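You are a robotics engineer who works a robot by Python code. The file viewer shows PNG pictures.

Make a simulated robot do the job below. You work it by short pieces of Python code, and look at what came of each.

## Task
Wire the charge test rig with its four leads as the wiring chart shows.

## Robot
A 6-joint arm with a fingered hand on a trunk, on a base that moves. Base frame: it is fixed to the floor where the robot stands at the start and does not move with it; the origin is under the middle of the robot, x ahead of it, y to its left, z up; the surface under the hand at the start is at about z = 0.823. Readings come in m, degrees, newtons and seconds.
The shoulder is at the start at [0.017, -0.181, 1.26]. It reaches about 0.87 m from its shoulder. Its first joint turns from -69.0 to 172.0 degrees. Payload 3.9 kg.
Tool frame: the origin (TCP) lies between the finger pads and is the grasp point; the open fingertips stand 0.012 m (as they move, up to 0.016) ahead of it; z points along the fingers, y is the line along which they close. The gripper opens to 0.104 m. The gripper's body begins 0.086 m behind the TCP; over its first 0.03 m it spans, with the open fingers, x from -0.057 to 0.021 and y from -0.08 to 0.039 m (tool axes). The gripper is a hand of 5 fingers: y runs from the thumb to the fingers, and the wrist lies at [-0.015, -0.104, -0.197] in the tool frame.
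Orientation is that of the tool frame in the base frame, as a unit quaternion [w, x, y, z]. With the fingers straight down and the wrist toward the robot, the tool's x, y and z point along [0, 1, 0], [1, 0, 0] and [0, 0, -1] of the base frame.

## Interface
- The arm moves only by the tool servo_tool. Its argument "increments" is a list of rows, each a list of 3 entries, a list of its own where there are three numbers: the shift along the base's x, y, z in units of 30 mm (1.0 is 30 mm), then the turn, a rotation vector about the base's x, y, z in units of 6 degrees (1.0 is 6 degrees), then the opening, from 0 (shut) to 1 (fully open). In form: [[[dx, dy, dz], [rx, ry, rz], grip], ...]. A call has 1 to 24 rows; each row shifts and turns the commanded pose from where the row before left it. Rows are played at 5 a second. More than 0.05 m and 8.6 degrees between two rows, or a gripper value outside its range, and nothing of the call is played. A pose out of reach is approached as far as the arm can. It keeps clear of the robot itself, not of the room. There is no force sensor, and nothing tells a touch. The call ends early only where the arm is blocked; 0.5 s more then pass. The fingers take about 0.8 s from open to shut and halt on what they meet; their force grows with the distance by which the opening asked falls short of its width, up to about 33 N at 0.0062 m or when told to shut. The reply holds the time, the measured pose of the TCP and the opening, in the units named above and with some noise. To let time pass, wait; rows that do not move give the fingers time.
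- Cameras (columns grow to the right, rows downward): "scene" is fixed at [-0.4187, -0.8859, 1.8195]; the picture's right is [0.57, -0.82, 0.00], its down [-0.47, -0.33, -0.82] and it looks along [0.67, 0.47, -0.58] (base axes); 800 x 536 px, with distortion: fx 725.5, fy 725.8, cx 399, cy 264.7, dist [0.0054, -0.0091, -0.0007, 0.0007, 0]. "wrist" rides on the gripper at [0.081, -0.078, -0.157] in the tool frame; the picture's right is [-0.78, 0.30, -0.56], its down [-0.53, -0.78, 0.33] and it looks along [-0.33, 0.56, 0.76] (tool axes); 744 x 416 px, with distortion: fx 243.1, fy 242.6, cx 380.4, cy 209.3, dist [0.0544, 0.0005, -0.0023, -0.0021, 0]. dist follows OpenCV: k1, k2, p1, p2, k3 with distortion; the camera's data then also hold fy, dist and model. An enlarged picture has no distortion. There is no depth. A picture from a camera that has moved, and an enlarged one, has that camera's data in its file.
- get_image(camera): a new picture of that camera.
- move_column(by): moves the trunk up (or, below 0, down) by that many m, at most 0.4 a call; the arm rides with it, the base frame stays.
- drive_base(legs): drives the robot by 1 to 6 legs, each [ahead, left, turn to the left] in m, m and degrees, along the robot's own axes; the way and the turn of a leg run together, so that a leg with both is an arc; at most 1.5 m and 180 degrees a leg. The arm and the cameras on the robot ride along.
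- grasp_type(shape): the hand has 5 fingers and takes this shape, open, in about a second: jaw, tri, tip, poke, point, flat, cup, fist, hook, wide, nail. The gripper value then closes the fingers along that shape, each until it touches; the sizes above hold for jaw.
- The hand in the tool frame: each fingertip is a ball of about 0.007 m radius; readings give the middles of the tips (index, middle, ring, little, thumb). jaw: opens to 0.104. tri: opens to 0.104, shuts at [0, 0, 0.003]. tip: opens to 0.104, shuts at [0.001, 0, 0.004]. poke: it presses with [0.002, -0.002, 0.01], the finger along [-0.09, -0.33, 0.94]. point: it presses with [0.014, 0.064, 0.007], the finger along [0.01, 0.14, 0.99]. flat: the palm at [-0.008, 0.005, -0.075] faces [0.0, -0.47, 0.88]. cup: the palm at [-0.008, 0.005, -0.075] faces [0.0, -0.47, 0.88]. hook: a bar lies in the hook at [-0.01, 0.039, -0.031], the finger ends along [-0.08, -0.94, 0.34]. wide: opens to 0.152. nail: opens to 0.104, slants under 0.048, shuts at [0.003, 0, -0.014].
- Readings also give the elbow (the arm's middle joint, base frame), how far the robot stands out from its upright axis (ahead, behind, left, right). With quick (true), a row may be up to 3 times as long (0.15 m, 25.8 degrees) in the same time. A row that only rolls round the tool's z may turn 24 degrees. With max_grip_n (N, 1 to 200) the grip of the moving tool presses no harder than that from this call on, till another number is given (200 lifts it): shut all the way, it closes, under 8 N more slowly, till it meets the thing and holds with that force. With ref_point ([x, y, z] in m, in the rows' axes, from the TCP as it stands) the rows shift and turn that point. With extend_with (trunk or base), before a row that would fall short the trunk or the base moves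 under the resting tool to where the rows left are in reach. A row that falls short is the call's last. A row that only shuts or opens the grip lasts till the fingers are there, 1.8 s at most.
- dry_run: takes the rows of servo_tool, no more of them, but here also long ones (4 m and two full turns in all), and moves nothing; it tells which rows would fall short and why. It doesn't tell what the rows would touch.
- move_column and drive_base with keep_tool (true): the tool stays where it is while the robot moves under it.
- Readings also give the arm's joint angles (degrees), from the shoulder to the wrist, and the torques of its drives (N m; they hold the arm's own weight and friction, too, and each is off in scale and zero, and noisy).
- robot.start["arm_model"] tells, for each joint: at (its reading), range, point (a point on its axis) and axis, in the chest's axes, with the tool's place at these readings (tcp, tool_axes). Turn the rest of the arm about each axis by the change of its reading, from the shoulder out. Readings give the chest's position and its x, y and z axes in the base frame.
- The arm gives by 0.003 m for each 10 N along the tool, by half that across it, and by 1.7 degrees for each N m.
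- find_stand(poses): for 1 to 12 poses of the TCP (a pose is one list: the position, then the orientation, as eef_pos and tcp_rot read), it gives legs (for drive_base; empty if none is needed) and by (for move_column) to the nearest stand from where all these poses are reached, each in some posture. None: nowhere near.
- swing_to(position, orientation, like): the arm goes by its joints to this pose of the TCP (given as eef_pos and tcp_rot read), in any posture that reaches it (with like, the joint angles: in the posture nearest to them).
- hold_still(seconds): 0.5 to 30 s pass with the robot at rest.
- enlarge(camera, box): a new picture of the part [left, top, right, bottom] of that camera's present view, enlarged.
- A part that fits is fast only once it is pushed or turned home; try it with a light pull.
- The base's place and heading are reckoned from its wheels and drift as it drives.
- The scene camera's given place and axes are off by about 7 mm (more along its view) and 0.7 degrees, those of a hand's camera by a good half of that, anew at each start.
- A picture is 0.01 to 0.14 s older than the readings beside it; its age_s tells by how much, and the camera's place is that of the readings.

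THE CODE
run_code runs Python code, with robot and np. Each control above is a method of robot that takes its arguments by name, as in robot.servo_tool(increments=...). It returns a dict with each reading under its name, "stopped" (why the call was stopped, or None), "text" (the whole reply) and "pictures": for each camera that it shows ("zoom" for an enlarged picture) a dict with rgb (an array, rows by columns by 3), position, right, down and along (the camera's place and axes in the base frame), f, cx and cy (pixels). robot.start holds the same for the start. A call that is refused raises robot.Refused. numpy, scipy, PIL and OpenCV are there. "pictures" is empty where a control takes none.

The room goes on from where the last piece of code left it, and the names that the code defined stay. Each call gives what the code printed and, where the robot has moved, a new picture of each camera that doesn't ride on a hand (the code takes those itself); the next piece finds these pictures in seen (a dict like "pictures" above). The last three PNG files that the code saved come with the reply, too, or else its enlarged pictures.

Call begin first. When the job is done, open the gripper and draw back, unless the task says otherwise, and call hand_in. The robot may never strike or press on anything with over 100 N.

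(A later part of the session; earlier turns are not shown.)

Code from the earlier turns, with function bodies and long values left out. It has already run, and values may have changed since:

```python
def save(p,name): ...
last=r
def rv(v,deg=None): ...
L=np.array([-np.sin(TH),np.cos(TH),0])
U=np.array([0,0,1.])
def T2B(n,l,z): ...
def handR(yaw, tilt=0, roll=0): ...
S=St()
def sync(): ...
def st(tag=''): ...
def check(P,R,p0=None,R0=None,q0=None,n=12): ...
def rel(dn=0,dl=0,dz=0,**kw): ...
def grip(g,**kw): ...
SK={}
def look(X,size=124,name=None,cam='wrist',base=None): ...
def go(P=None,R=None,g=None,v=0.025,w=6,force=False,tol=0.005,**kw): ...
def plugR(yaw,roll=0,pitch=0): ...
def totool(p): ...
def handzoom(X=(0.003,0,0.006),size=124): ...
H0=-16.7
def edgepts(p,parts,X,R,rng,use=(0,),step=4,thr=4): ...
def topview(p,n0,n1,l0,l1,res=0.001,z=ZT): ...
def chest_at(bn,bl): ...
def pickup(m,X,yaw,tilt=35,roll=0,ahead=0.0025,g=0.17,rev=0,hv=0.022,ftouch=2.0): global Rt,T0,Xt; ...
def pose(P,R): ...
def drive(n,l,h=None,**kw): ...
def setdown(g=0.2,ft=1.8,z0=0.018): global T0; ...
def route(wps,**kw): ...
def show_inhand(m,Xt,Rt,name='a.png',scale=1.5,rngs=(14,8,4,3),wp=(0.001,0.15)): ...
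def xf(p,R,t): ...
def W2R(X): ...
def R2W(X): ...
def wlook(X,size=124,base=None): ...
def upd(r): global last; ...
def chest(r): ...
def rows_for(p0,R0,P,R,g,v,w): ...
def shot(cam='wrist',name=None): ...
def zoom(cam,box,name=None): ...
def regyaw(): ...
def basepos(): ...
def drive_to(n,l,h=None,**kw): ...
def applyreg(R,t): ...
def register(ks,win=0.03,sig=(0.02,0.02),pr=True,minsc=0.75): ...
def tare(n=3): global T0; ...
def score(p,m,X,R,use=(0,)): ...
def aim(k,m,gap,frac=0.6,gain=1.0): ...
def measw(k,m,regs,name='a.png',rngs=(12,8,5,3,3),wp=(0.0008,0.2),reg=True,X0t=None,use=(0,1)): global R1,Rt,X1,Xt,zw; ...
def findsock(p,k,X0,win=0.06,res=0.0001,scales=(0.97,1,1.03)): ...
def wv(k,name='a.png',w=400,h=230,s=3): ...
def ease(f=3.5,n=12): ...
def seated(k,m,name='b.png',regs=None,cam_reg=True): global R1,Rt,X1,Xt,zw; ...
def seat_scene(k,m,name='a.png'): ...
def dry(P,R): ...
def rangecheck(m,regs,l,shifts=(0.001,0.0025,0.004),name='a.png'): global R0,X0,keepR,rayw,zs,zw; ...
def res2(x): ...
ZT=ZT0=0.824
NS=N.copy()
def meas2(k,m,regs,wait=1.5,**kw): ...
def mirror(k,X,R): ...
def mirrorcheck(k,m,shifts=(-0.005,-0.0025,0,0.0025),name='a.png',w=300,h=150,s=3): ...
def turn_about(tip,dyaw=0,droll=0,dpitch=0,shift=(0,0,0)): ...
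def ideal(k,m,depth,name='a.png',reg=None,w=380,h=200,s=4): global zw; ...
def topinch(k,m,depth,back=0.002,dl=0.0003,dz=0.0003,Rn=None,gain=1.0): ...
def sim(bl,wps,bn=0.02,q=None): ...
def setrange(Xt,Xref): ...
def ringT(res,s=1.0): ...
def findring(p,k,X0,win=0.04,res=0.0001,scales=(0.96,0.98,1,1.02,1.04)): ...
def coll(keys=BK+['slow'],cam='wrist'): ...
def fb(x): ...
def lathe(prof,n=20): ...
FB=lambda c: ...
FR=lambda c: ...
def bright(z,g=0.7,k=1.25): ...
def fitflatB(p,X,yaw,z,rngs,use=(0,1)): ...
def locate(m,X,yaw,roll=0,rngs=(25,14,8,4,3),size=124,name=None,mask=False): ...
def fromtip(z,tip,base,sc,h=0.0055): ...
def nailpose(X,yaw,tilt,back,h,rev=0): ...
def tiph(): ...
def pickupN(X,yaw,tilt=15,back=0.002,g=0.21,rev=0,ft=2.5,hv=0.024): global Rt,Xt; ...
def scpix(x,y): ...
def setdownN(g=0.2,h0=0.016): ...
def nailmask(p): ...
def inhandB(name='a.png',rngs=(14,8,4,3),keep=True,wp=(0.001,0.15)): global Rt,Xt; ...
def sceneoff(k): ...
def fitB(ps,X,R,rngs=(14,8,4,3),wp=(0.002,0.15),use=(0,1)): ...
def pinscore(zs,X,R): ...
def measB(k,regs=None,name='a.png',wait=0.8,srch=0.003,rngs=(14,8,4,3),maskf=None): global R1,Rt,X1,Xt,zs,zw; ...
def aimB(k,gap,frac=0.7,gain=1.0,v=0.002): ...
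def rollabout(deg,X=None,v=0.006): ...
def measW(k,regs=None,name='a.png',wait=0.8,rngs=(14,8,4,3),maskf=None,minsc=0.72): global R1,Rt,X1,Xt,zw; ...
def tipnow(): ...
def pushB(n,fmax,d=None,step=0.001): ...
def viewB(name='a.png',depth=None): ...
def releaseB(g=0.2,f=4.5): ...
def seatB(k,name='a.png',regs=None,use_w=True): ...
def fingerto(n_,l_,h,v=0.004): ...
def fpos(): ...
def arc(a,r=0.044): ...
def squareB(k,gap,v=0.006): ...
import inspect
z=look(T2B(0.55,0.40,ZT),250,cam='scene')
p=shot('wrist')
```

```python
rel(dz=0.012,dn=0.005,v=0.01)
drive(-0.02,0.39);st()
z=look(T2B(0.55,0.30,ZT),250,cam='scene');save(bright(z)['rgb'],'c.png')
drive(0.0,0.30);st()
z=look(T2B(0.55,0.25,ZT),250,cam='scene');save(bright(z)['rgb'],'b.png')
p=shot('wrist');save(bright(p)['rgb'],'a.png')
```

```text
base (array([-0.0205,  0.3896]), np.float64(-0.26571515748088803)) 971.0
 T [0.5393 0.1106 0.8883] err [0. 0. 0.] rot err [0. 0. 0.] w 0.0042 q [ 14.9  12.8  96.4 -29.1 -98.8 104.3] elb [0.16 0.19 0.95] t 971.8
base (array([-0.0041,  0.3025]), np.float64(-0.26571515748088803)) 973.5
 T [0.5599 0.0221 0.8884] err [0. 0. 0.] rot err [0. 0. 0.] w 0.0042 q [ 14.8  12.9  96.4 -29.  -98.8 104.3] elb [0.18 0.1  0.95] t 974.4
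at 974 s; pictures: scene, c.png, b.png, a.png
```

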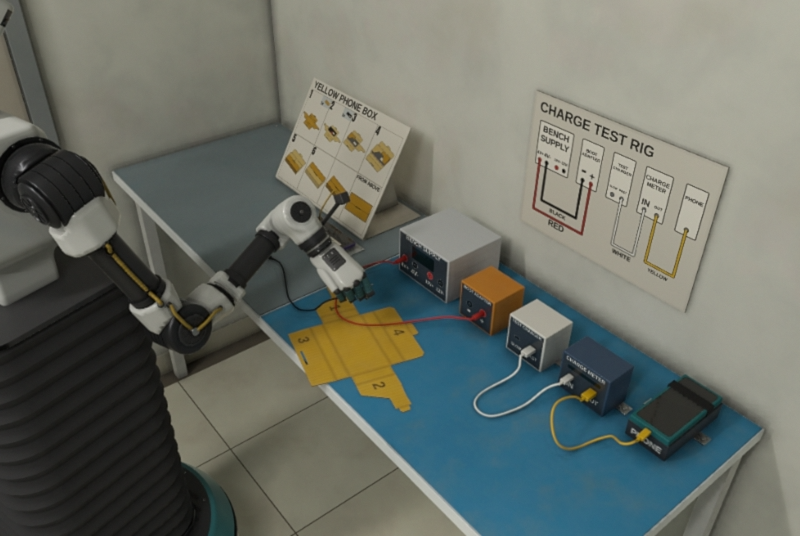

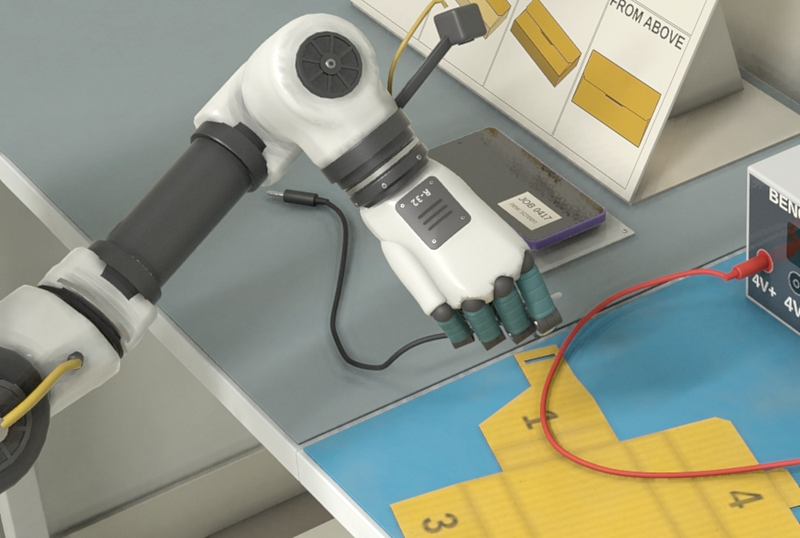

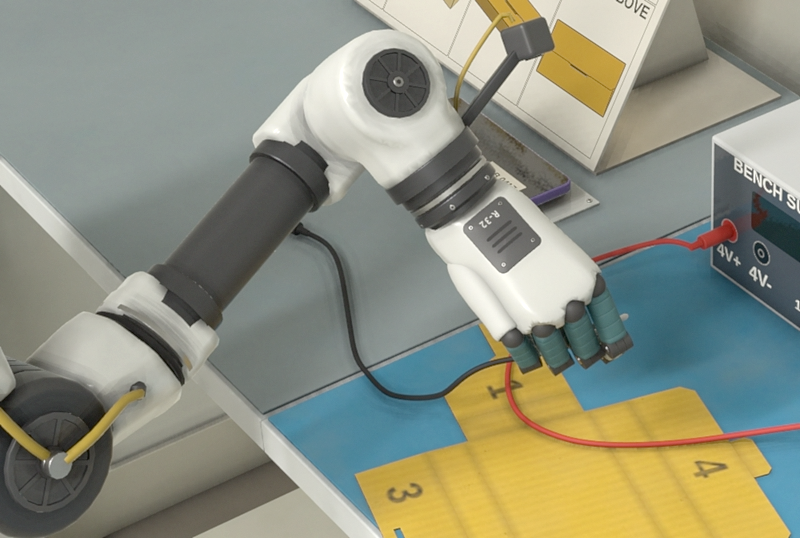

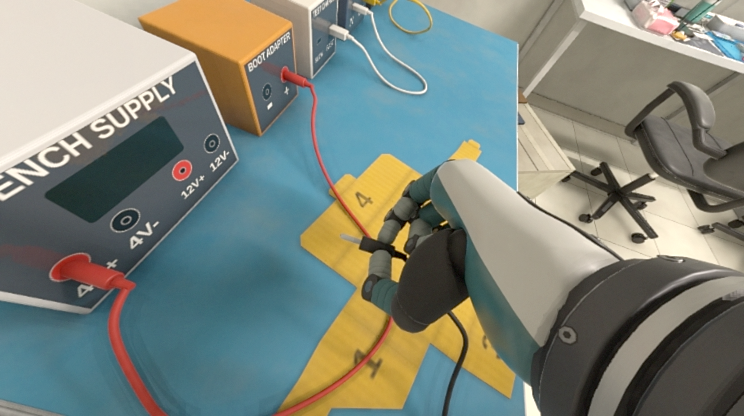

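```python
c,C=chest(last);b,h0=basepos()
register(['m4','p12','m12'],win=0.06);register(['m4','p12','m12'],sig=(0.003,0.004))
sim(b[1],[(0.63,0.05,0.862,-27,24,0),(0.66,0.057,0.862,0,24,20),(0.68,0.057,0.862,0,24,40),(0.73,0.057,0.862,0,24,40),(0.73,0.057,0.862,0,24,50)],bn=b[0])
KEY='m4'
go(T2B(0.63,0.06,0.875),handR(H0-27,24,0),v=0.012,w=3);go(T2B(0.635,0.06,0.862),v=0.006)
measB('m4',['m4','p12','m12'],srch=0.004,rngs=(8,6,4,3))
```

```text
reg ['m4', 'p12', 'm12'] step [-1.7 -1.3 -0.1] [ 0.04 -0.01 -0.43] res [0.06 0.05 0.02]
reg ['m4', 'p12', 'm12'] step [-0.   0.1  0. ] [-0.01 -0.   -0.01] res [0.06 0.03 0.03]
(0.63, 0.05, 0.862, -27, 24, 0) OK [ 38.   6.   0.  54. -38. -99. 134.] [0.29 0.16 1.02]
(0.66, 0.057, 0.862, 0, 24, 20) OK [ 30.  16.   0.  74.  -8. -88. 112.] [0.26 0.1  1.  ]
(0.68, 0.057, 0.862, 0, 24, 40) OK [ 32.  24.   0.  71.  19. -84. 113.] [0.28 0.05 1.02]
(0.73, 0.057, 0.862, 0, 24, 40) OK [ 46.  22.   0.  48.  15. -76. 107.] [0.33 0.08 1.07]
(0.73, 0.057, 0.862, 0, 24, 50) OK [ 48.  25.   0.  44.  28. -75. 104.] [0.33 0.07 1.08]
reg ['m4', 'p12', 'm12'] step [ 0.1 -2.   0.1] [-0.02  0.    0.04] res [0.09 0.06 0.06]
shift 3.4 score 77 T [0.637  0.0597 0.873 ] yaw -23.4 up 0.5 | tip - socket [-69.37  -8.51   4.54] | in tool [  5.8  -3.  -10. ] [0.0033, 0.0084, -0.0123] [0.0027, -0.0126, -0.0146]
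at 979 s; pictures: scene, a.png
```

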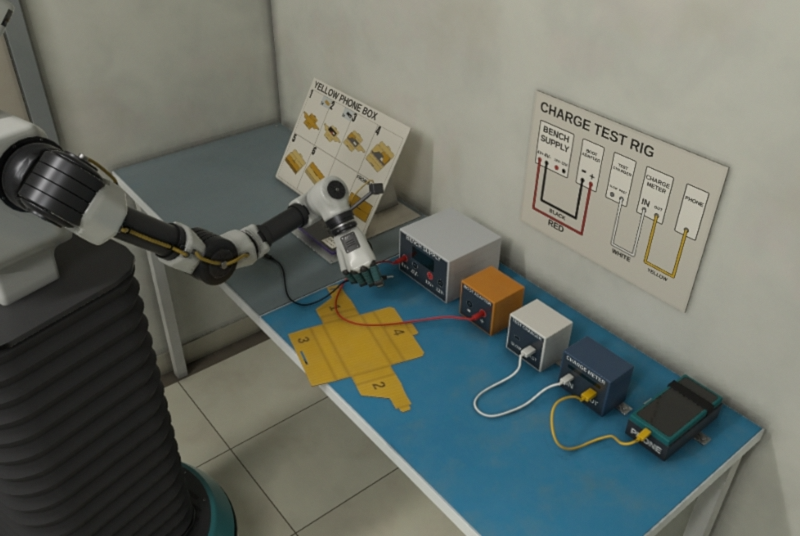

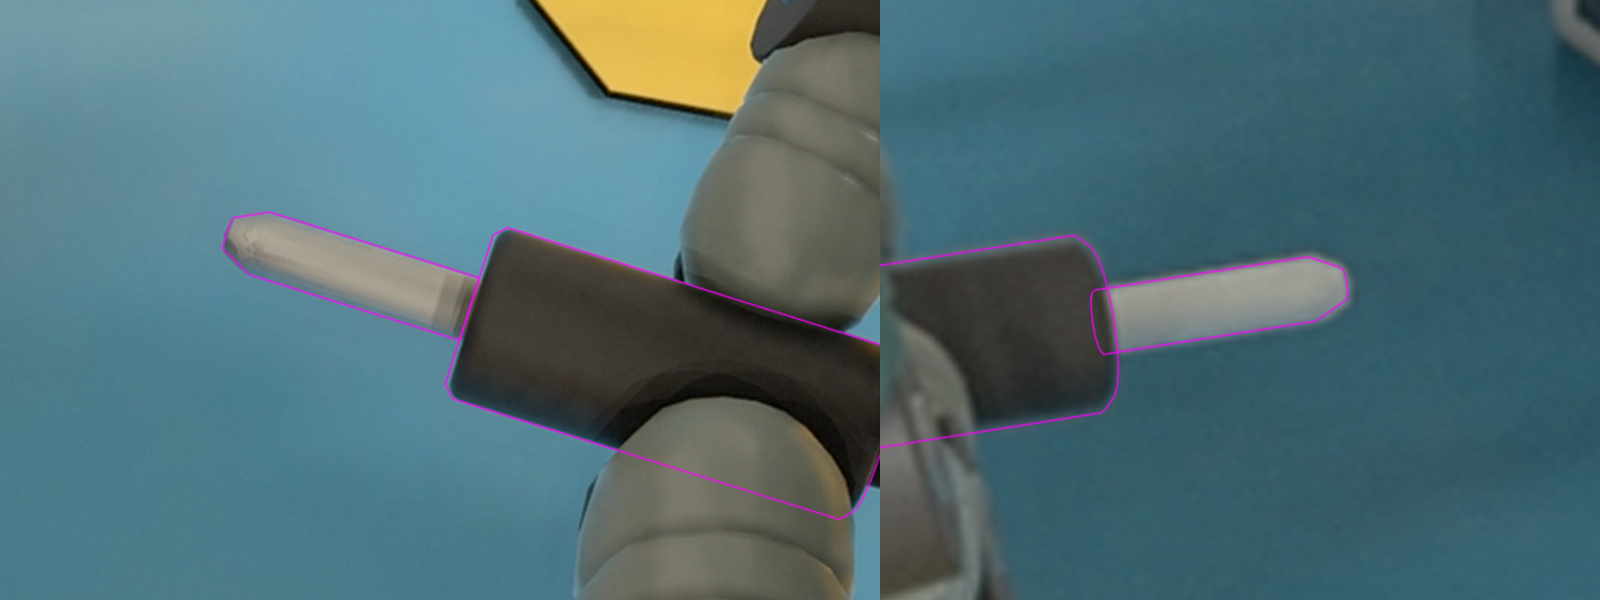

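```python
squareB('m4',0.06)
P,R=rollabout(32);go(P,R,v=0.008,w=3)
measW('m4',['m4','p12','m12'],rngs=(8,6,4,3))
z=look(SK['m4']-NS*0.05,160,cam='scene');save(bright(z)['rgb'],'b.png')
p=shot('wrist');save(bright(p)['rgb'],'c.png')
```

```text
reg ['m4', 'p12', 'm12'] step [0.2 0.1 0.3] [-0.   -0.01  0.05] res [0.11 0.02 0.1 ]
T [0.6437 0.0564 0.8678] yaw -0.5 up -0.1  | tip - socket [-60.29  -0.69  -0.99] | in tool [ 5.9 -3.1 -9.9] free fit  -0.3 up -1.1  [0.004, 0.0074, -0.0129] [0.0027, -0.0126, -0.0146]
at 984 s; pictures: scene, a.png, b.png, c.png
```

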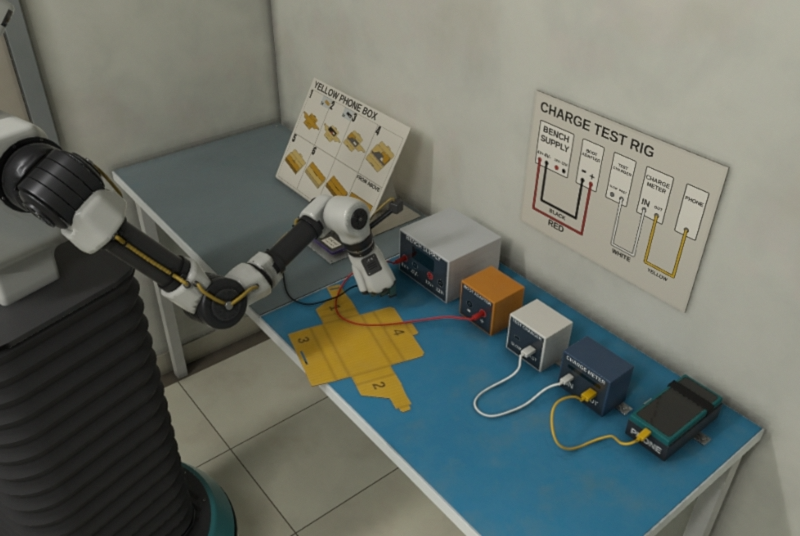

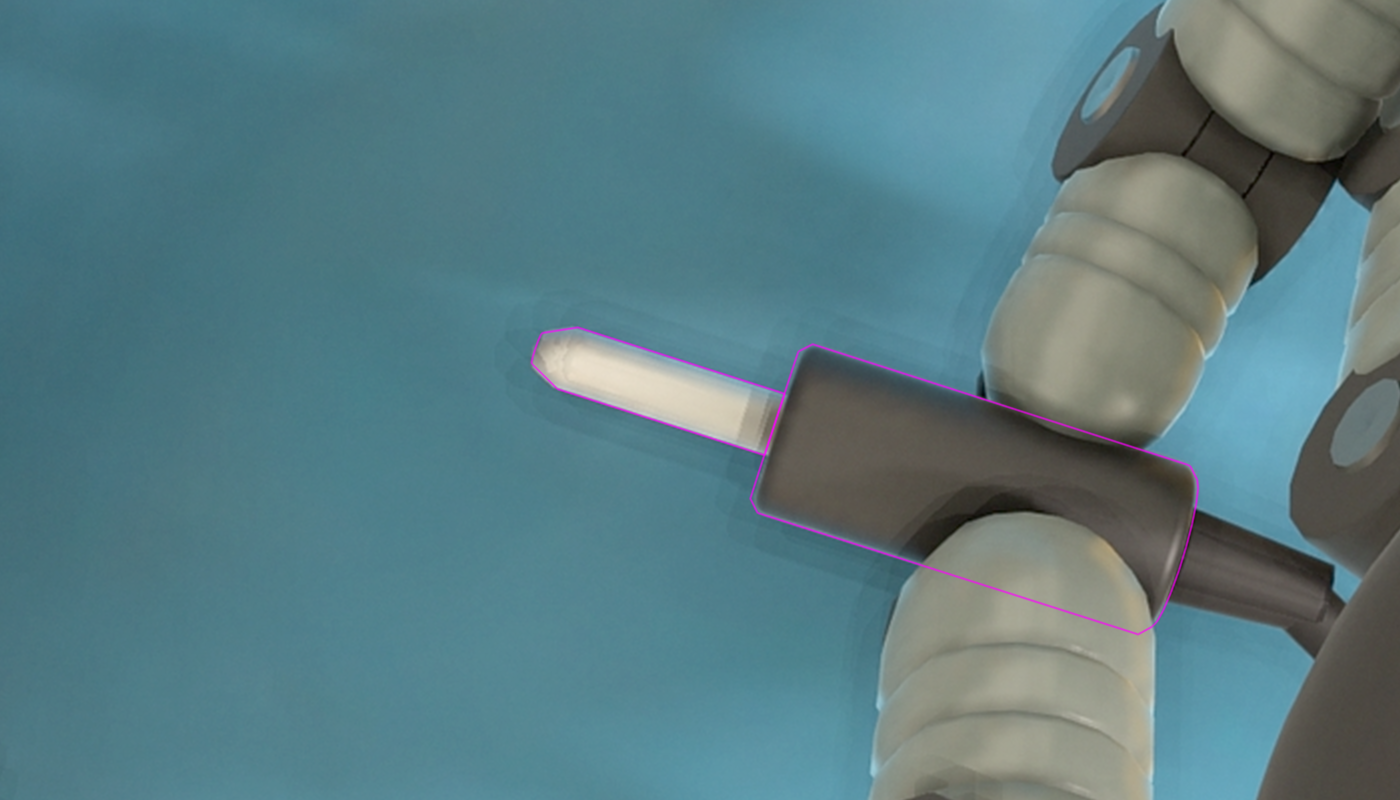

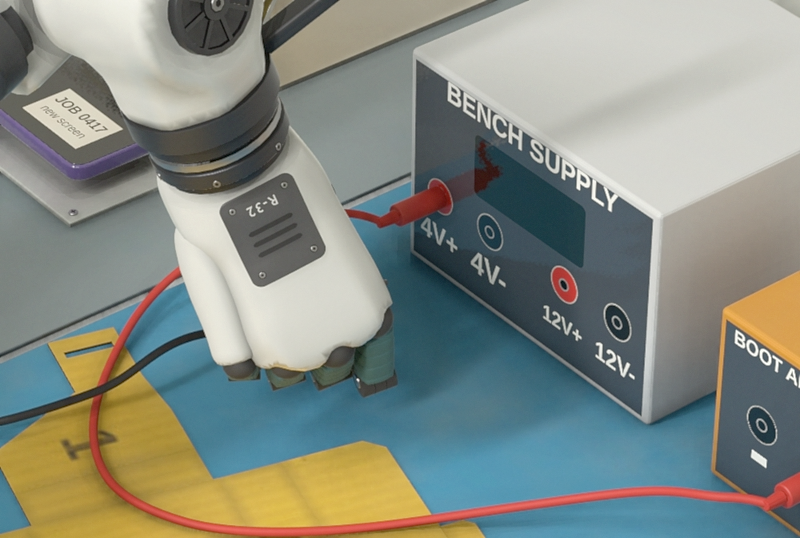

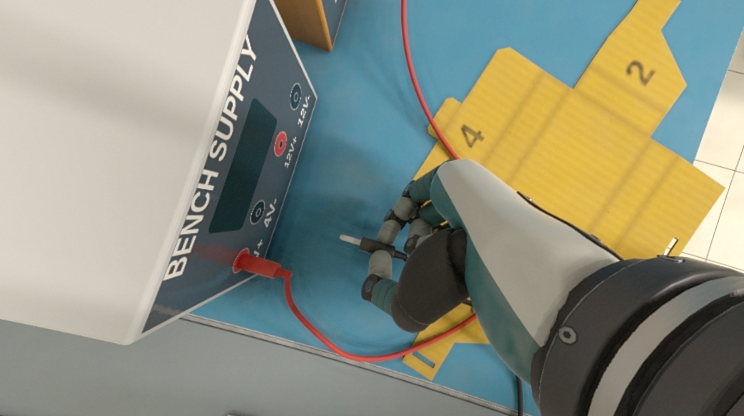

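```python
RG=['m4','p12','m12']
aimB('m4',0.025,v=0.005);measW('m4',RG,rngs=(8,6,4,3),name='b.png')
aimB('m4',0.012,gain=0.8);measW('m4',RG,rngs=(8,6,4,3))
p=shot('wrist');save(bright(p)['rgb'],'c.png')
```

```text
Traceback (most recent call last):
  File "code216", line 37, in aimB
    go(S.cp+d+(dR-np.eye(3))@(S.cp-tip),dR@S.cR,v=v,w=1.5)
    ~~^^^^^^^^^^^^^^^^^^^^^^^^^^^^^^^^^^^^^^^^^^^^^^^^^^^^
  File "code31", line 7, in go
    ok,q,z=check(P,R)
           ~~~~~^^^^^
  File "code7", line 38, in check
    q,e=ik(p0+(P-p0)*s,rv(rr*s)@R0,c,C,q);worst=max(worst,e);zmin=min(zmin,(c+C@fkJ(q)[3][2])[2])
        ~~^^^^^^^^^^^^^^^^^^^^^^^^^^^^^^^
  File "code7", line 18, in ik
    q[JI]=np.clip(q[JI]+d,RG[JI,0],RG[JI,1])
                          ~~^^^^^^
TypeError: list indices must be integers or slices, not tuple
at 984 s; pictures: none, as the robot has not moved
```

```python
RG=np.array(robot.start['arm_model']['range']);REGS=['m4','p12','m12']
print(check(S.cp,S.cR))
aimB('m4',0.025,v=0.005);measW('m4',REGS,rngs=(8,6,4,3),name='b.png')
aimB('m4',0.012,gain=0.8);measW('m4',REGS,rngs=(8,6,4,3))
p=shot('wrist');save(bright(p)['rgb'],'c.png')
```

```text
(np.True_, array([ 27.,  21.,   0.,  80.,   8., -92., 117.]), np.float64(0.995))
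reg ['m4', 'p12', 'm12'] step [ 0.2  0.9 -0.2] [0.01 0.01 0.05] res [0.08 0.   0.08]
T [0.6782 0.0571 0.8685] yaw 0.2 up -0.1  | tip - socket [-25.75   0.33  -0.3 ] | in tool [  5.7  -3.1 -10. ] free fit  0.4 up -1.4  [0.0039, 0.0071, -0.0143] [0.0031, -0.0132, -0.0151]
miss m4 0.27
miss p12 0.32
miss m12 0.3
T [0.6939 0.0574 0.8682] yaw 0.1 up -0.1  | tip - socket [-10.07   0.56  -0.54] | in tool [  6.   -2.8 -10. ] free fit  0.2 up -1.5  [0.0035, 0.0072, -0.0141] [0.0031, -0.0132, -0.0151]
at 989 s; pictures: scene, b.png, a.png, c.png
```

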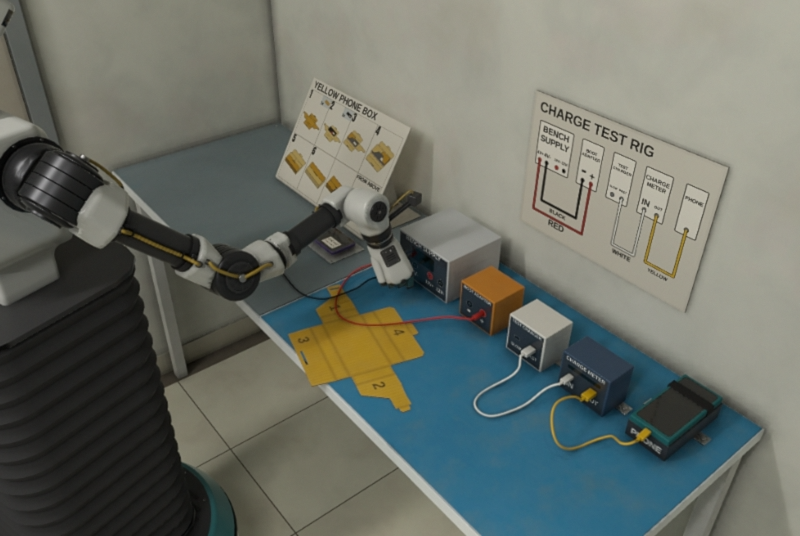

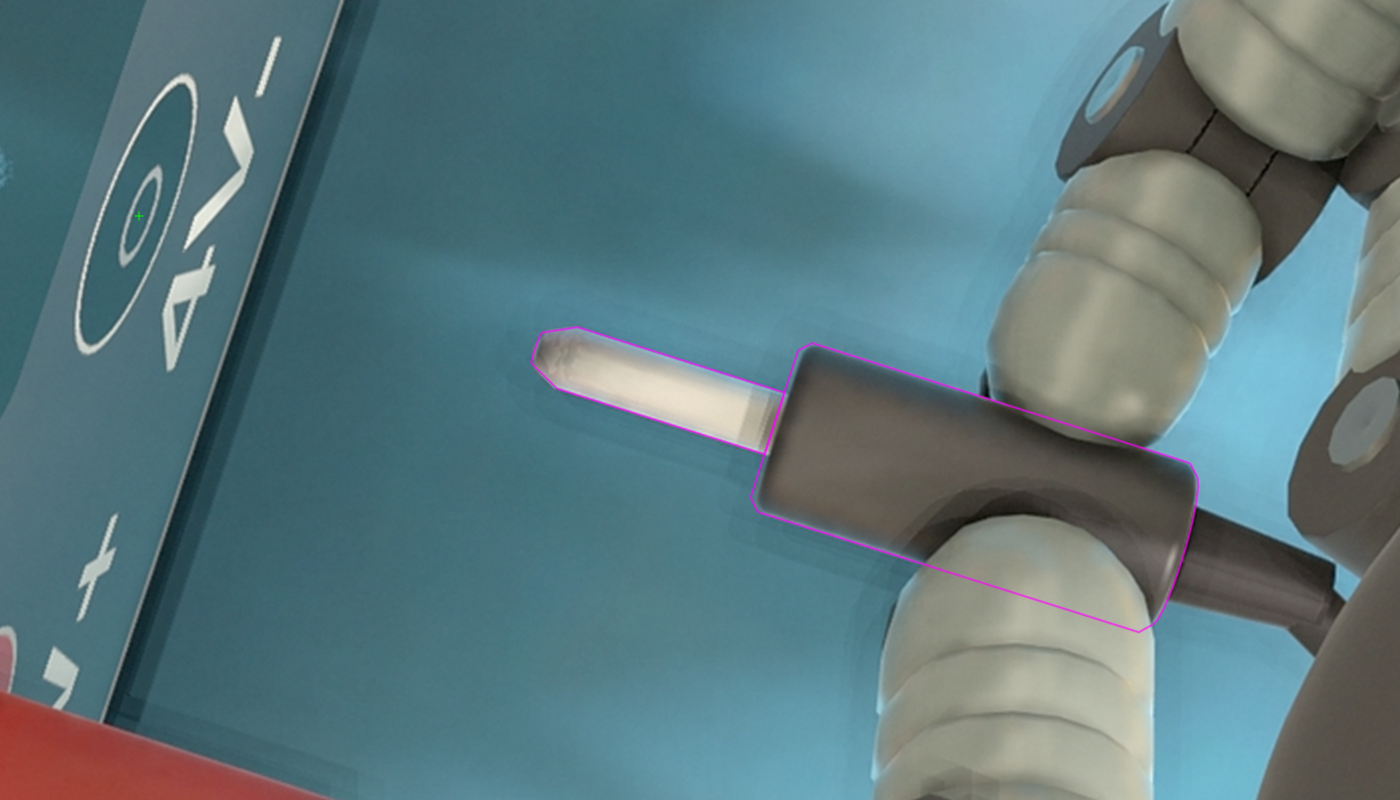

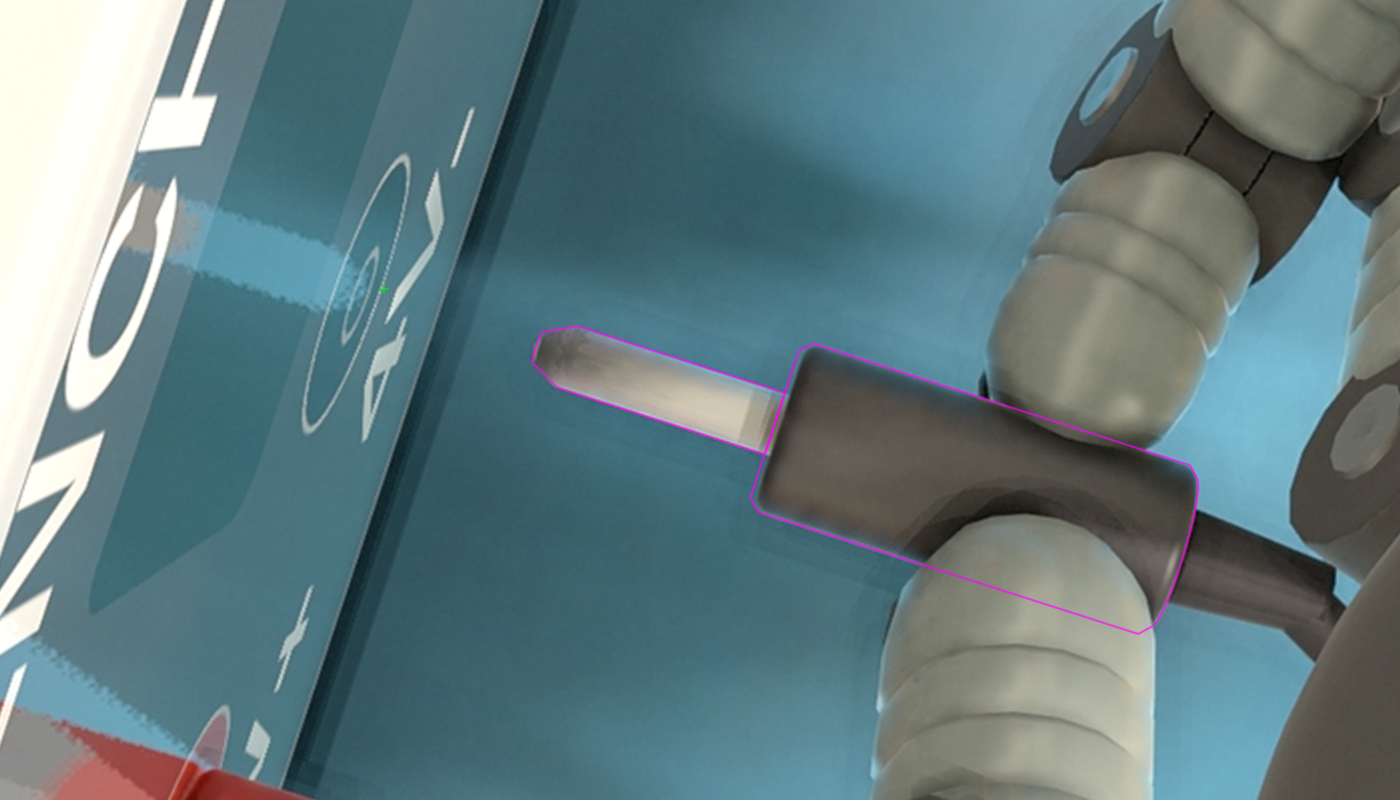

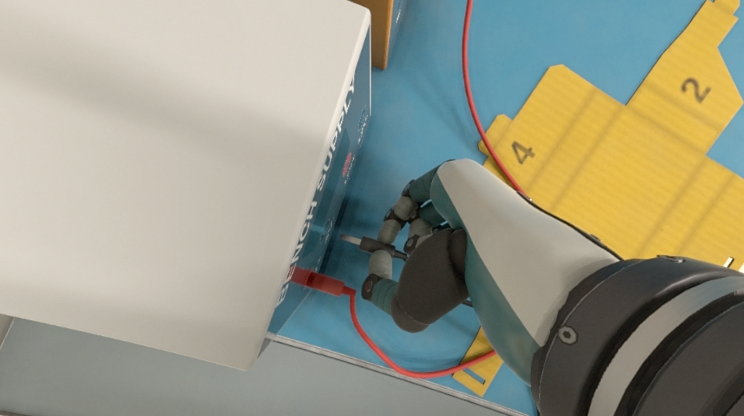

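```python
go(S.cp+NS*0.0085-L*0.0003+U*0.0002,v=0.002)
viewB('b.png',depth=-0.003)
tare(2);pushB(9,4.5);viewB('a.png',depth=0.004)
```

```text
0.0047 [0.0035, 0.0072, -0.0141] [0.0031, -0.0132, -0.0151]
0 [-2.4 -0.3 -0.5] [-0.7 -0.8  0.3]
1 [-1.   0.3 -0.1] [-0.8  0.4 -0.3]
2 [-0.7  0.8 -0.6] [-0.3 -1.  -0.9]
3 [ 0.4 -0.2 -1.1] [-0.7 -0.5 -0.3]
4 [ 1.8 -0.1 -2.2] [-0.8 -0.5 -0.2]
5 [ 2.9  0.9 -0.4] [-0.3  1.1 -0.4]
6 [ 2.7 -0.2 -0. ] [-1.3  0.4  0. ]
7 [ 4.7  0.5 -0. ] [-1.3  0.7 -0.9]
8 [ 5.7 -0.7 -0.4] [-0.9  0.7 -1.4]
0.0044 [0.0036, 0.0075, -0.0129] [0.0031, -0.0132, -0.0151]
at 996 s; pictures: scene, b.png, a.png
```

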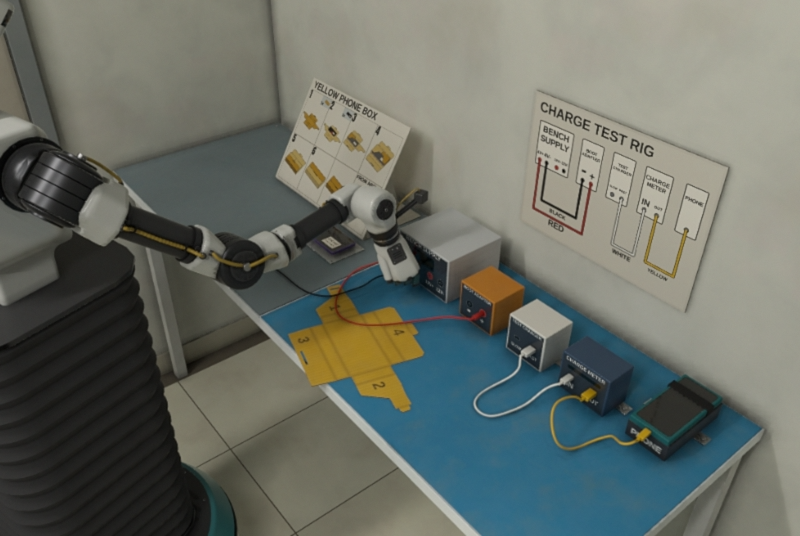

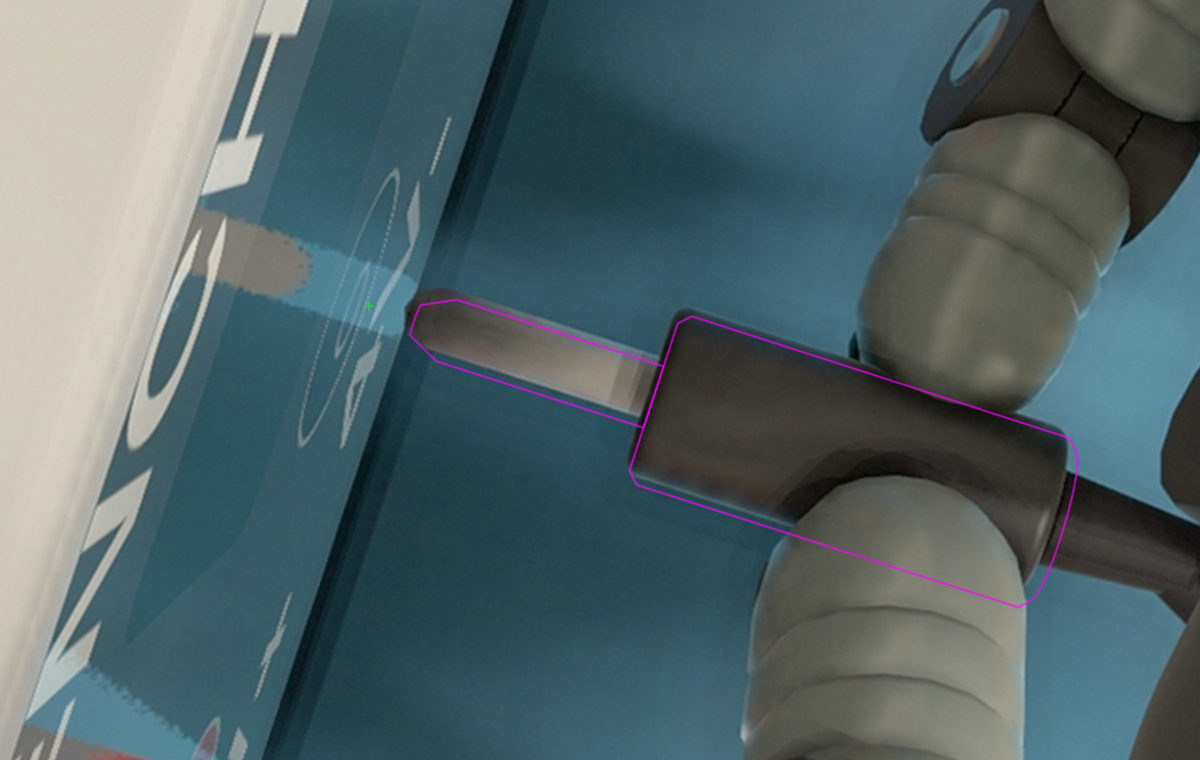

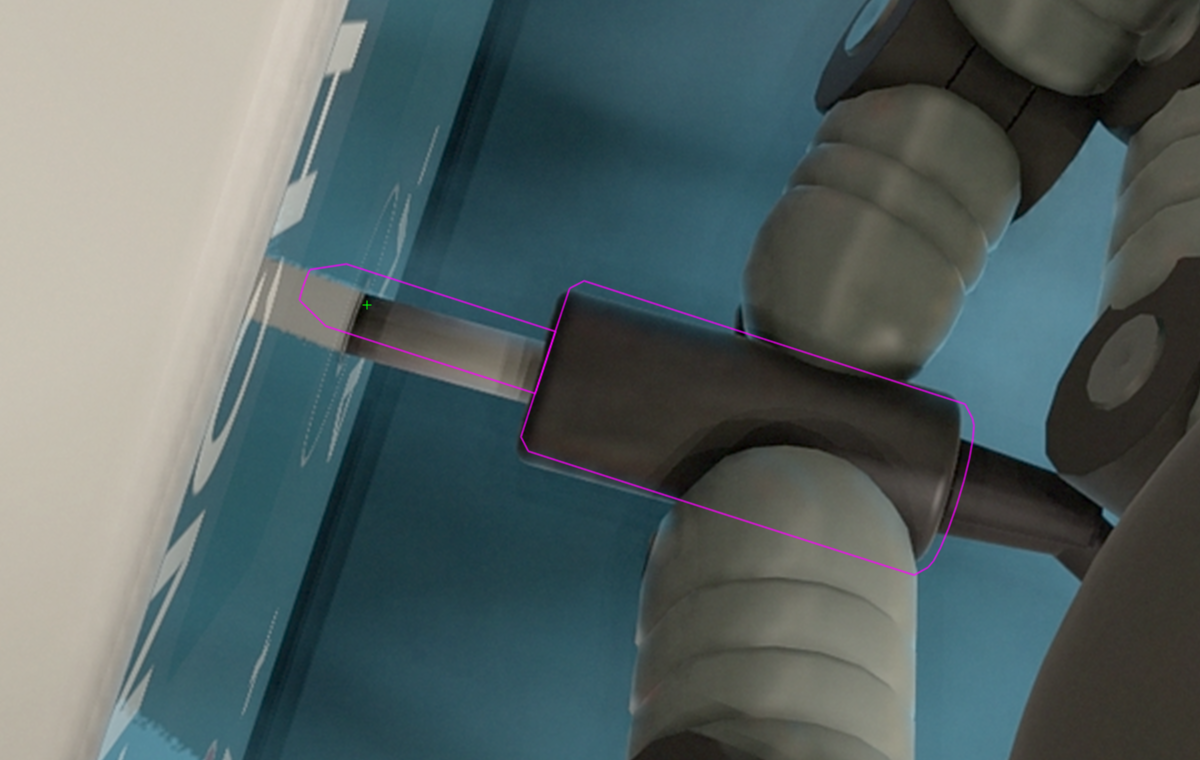

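```python
grip(0.0,max_grip_n=14);pushB(10,7);viewB('b.png',depth=0.011)
grip(0.0,max_grip_n=20);pushB(6,11);viewB('a.png',depth=0.012)
```

```text
0 [6.1 0.5 0.4] [-2.7 -0.3 -0.2]
1 [ 7.   0.5 -0.4] [-4.7  0.   0.5]
2 [6.7 0.4 1.1] [-4.8  0.  -0.2]
3 [9.4 1.6 0.5] [-2.1  0.7 -0.7]
4 [10.8  0.3  0.5] [ 0.4  0.3 -2. ]
5 [10.5  0.2  0.2] [-0.5  0.4 -1.7]
6 [10.7  0.  -0.1] [-5.1  0.  -0.2]
7 [11.4 -0.6 -0.3] [-7.  -0.2  0.4]
8 [11.9 -0.7 -0.1] [-7.3  0.5 -0.3]
0.0042 [0.0051, 0.0068, -0.0118] [0.0019, -0.0123, -0.0155]
0 [12.8 -0.   0.2] [-7.2  1.  -0.8]
1 [13.2  0.6 -0.1] [-8.3 -0.2 -0.1]
2 [15.1  0.7 -1.7] [-10.1   1.1  -0. ]
3 [15.3  0.3 -0.2] [-10.7  -0.4   0.3]
4 [15.4  1.  -0.9] [-12.6   1.2   0.9]
0.0023 [0.0038, 0.0079, -0.013] [0.0011, -0.013, -0.0153]
at 1004 s; pictures: scene, b.png, a.png
```

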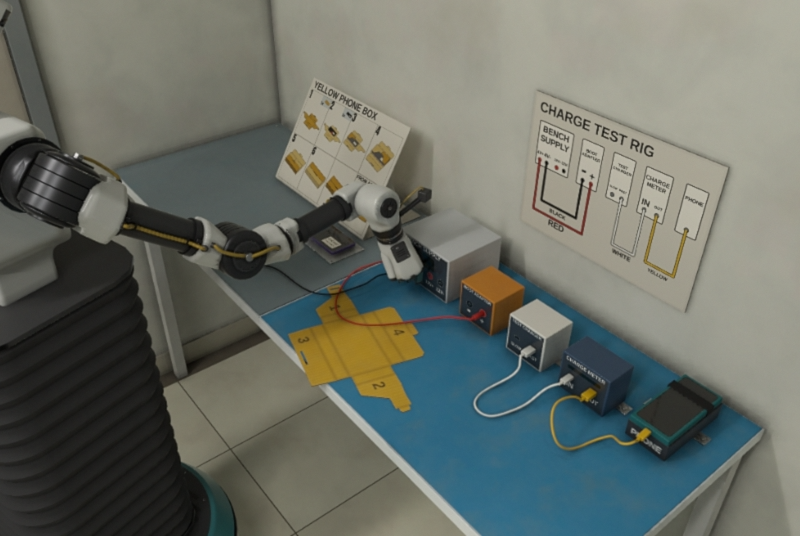

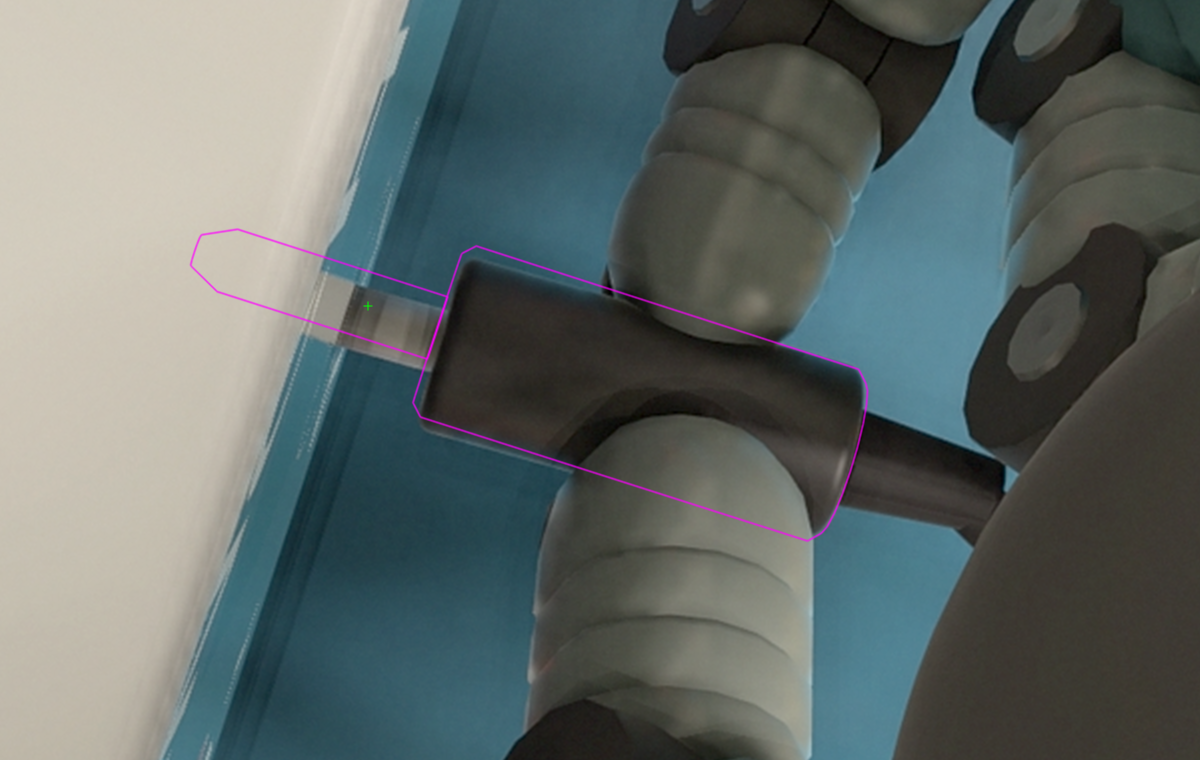

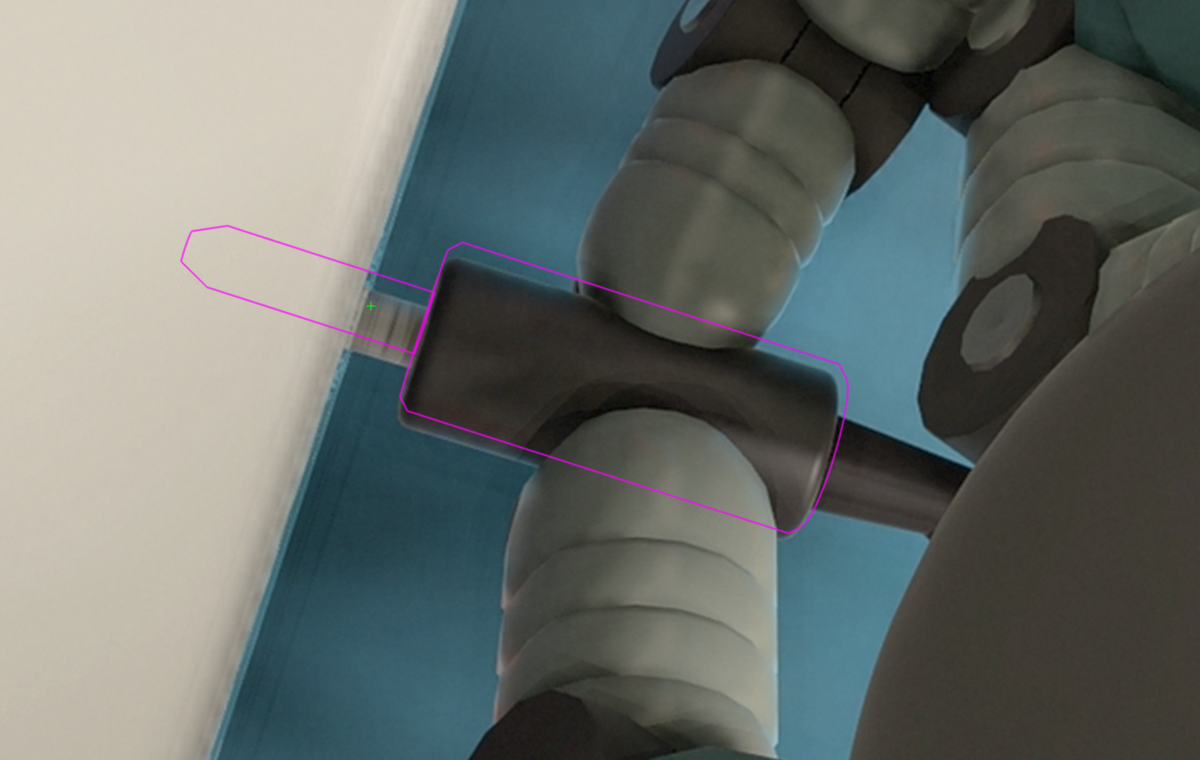

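```python
grip(0.0,max_grip_n=25); pushB(6,15.5);viewB('a.png',depth=0.0155)
```

```text
0 [17.7  0.9 -0.6] [-9.1  1.1  1.1]
1 [19.2  0.2 -0.2] [-8.8  0.8  0.3]
2 [19.3  0.3 -0.3] [-11.1   1.2   1. ]
3 [19.4  0.1 -0.1] [-13.4   0.5   0.4]
4 [19.6  0.1 -0.2] [-15.3   2.3   0.9]
5 [20.   1.9  0. ] [-15.9   2.4   1.4]
0.0025 [0.0038, 0.0079, -0.013] [0.0006, -0.0115, -0.0166]
at 1007 s; pictures: scene, a.png
```

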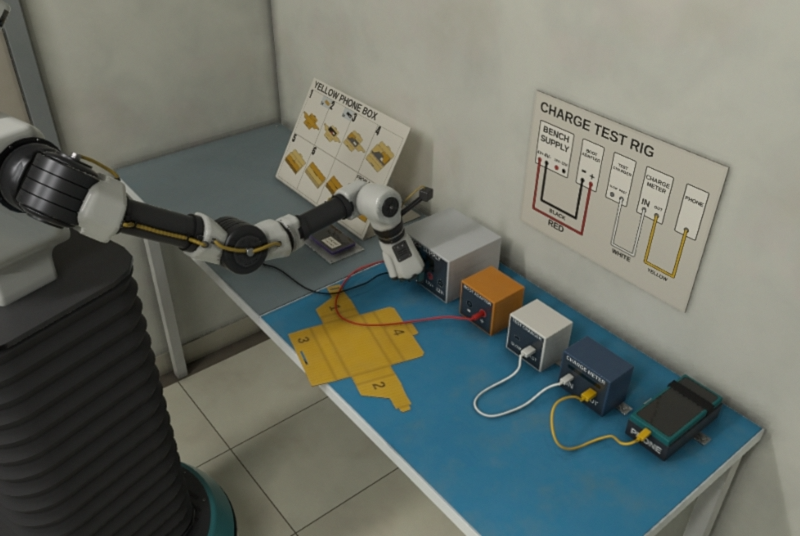

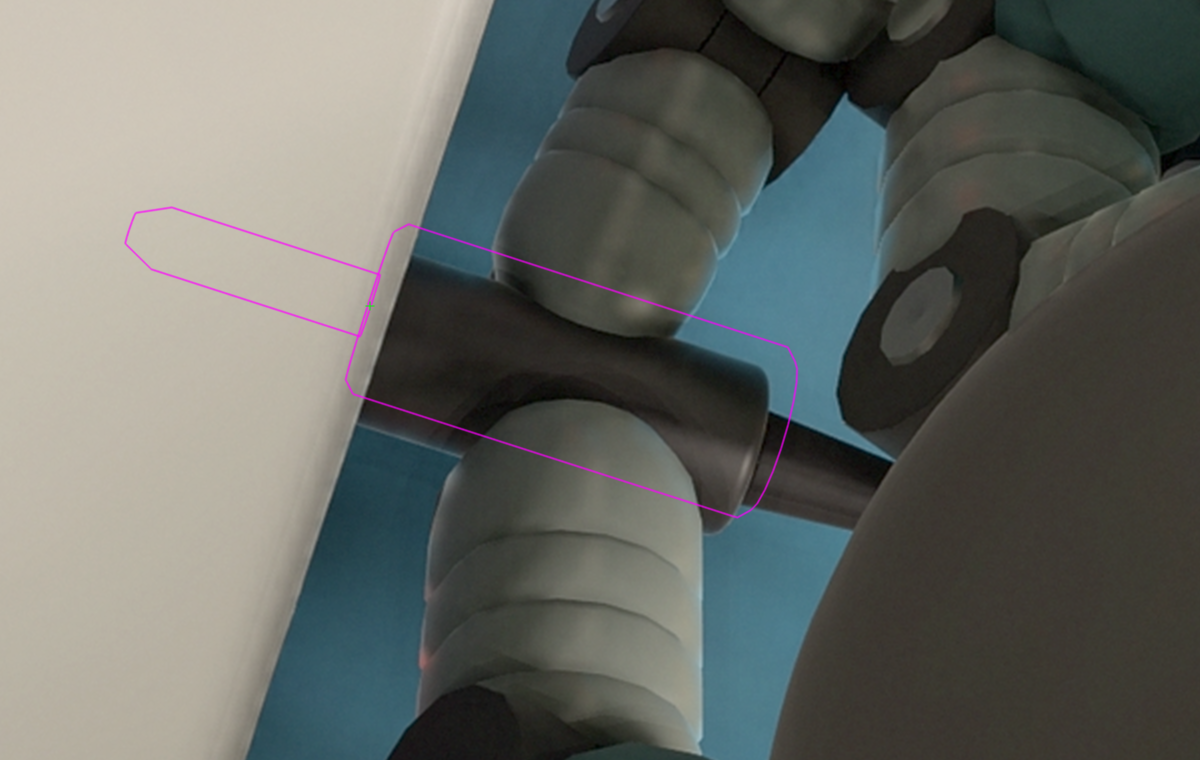

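```python
releaseB()
UR=rv(NS,32)@U
go(S.cp+UR*0.022-NS*0.003,v=0.005); go(S.cp+U*0.02-NS*0.06,v=0.012); sync(); go(S.cp-NS*0.02+U*0.005,handR(H0-10,30,0))
_=seatB('m4',regs=['p12','m12'])
p=shot('wrist');save(bright(p)['rgb'],'c.png')
```

```text
eased 3 [-4.4  1.5  0.8]
reg ['p12', 'm12'] step [ 0.9 -1.2 -0.2] [ 0.01 -0.   -0.01] res [0.04 0.05]
at 1017 s; pictures: scene, a.png, c.png
```

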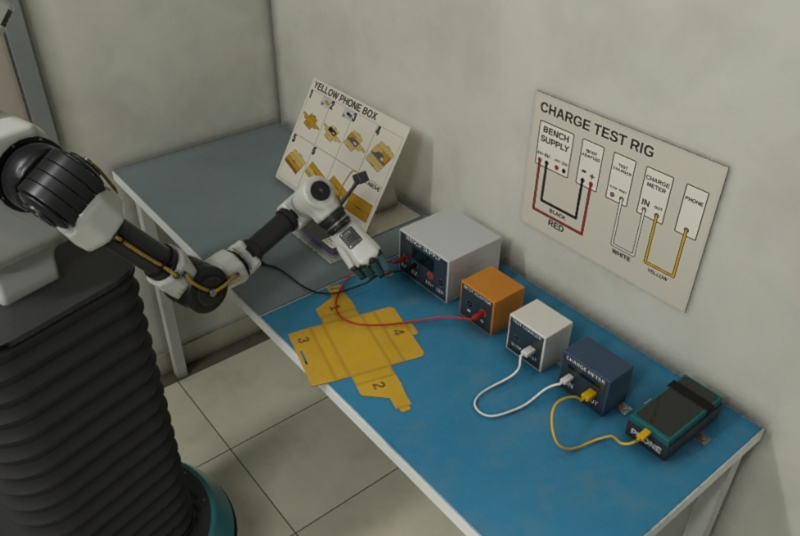

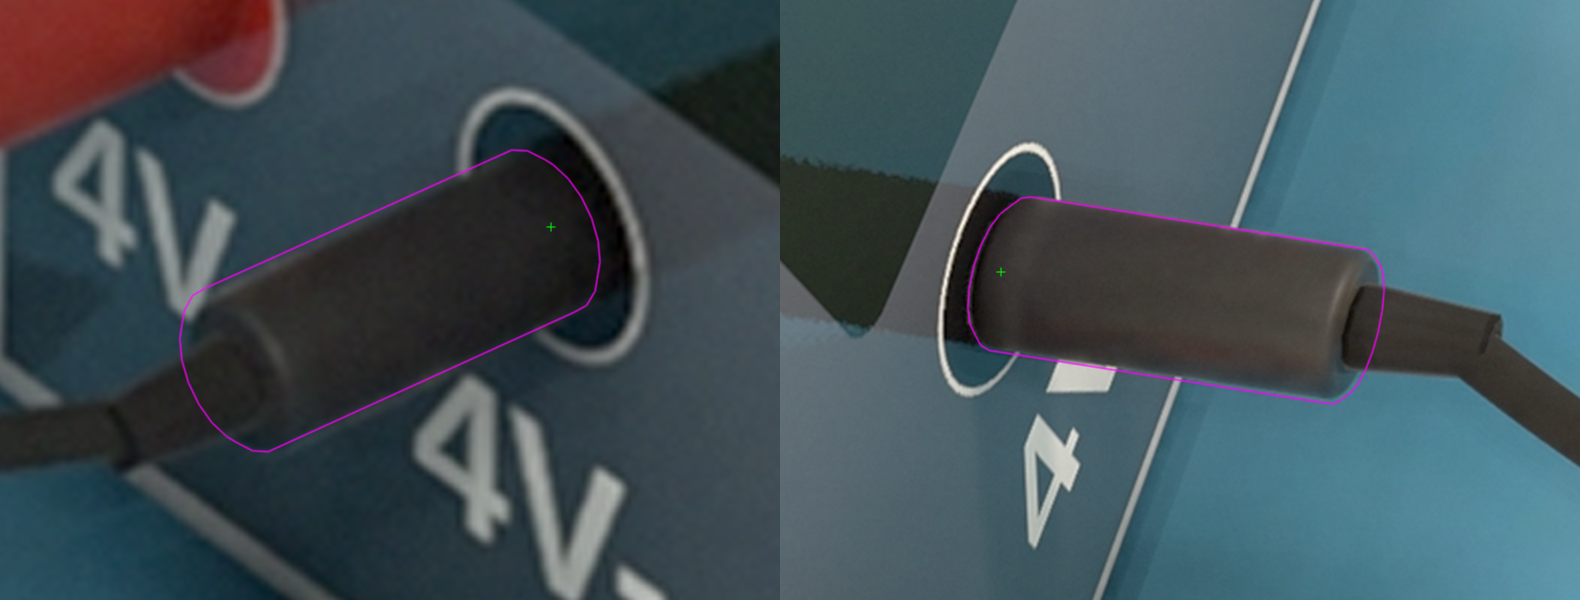

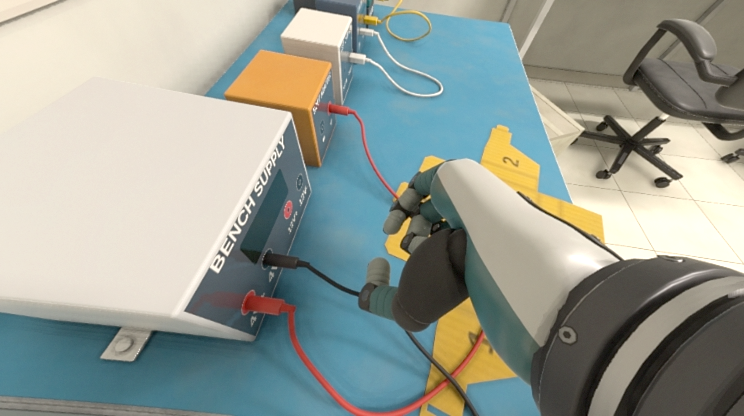

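```python
route([(0.58,0.08,0.93,0,22),(0.54,0.22,0.92,40,22),(0.52,0.33,0.91,70,22)])
p=shot('wrist');save(bright(p)['rgb'],'a.png');save(topview(p,0.38,0.72,0.05,0.55,res=0.0005),'b.png');st()
```

```text
NOTE ["out of reach, approached as far as the arm can: row 5 (row 5: the arm would meet the robot's body; short by 0.004 m and 1.0 degrees)"]
Traceback (most recent call last):
  File "code257", line 1, in <module>
    route([(0.58,0.08,0.93,0,22),(0.54,0.22,0.92,40,22),(0.52,0.33,0.91,70,22)])
    ~~~~~^^^^^^^^^^^^^^^^^^^^^^^^^^^^^^^^^^^^^^^^^^^^^^^^^^^^^^^^^^^^^^^^^^^^^^^
  File "code77", line 3, in route
    for n_,l_,z_,y_,t_,*r_ in wps: go(T2B(n_,l_,z_),handR(H0+y_,t_,*r_),**kw)
                                   ~~^^^^^^^^^^^^^^^^^^^^^^^^^^^^^^^^^^^^^^^^
  File "code31", line 14, in go
    if r['stopped'] or any('short' in l for l in extra): sync();raise Exception('stopped: %s'%r['stopped'])
                                                                ^^^^^^^^^^^^^^^^^^^^^^^^^^^^^^^^^^^^^^^^^^^
Exception: stopped: None
at 1019 s; pictures: scene
```

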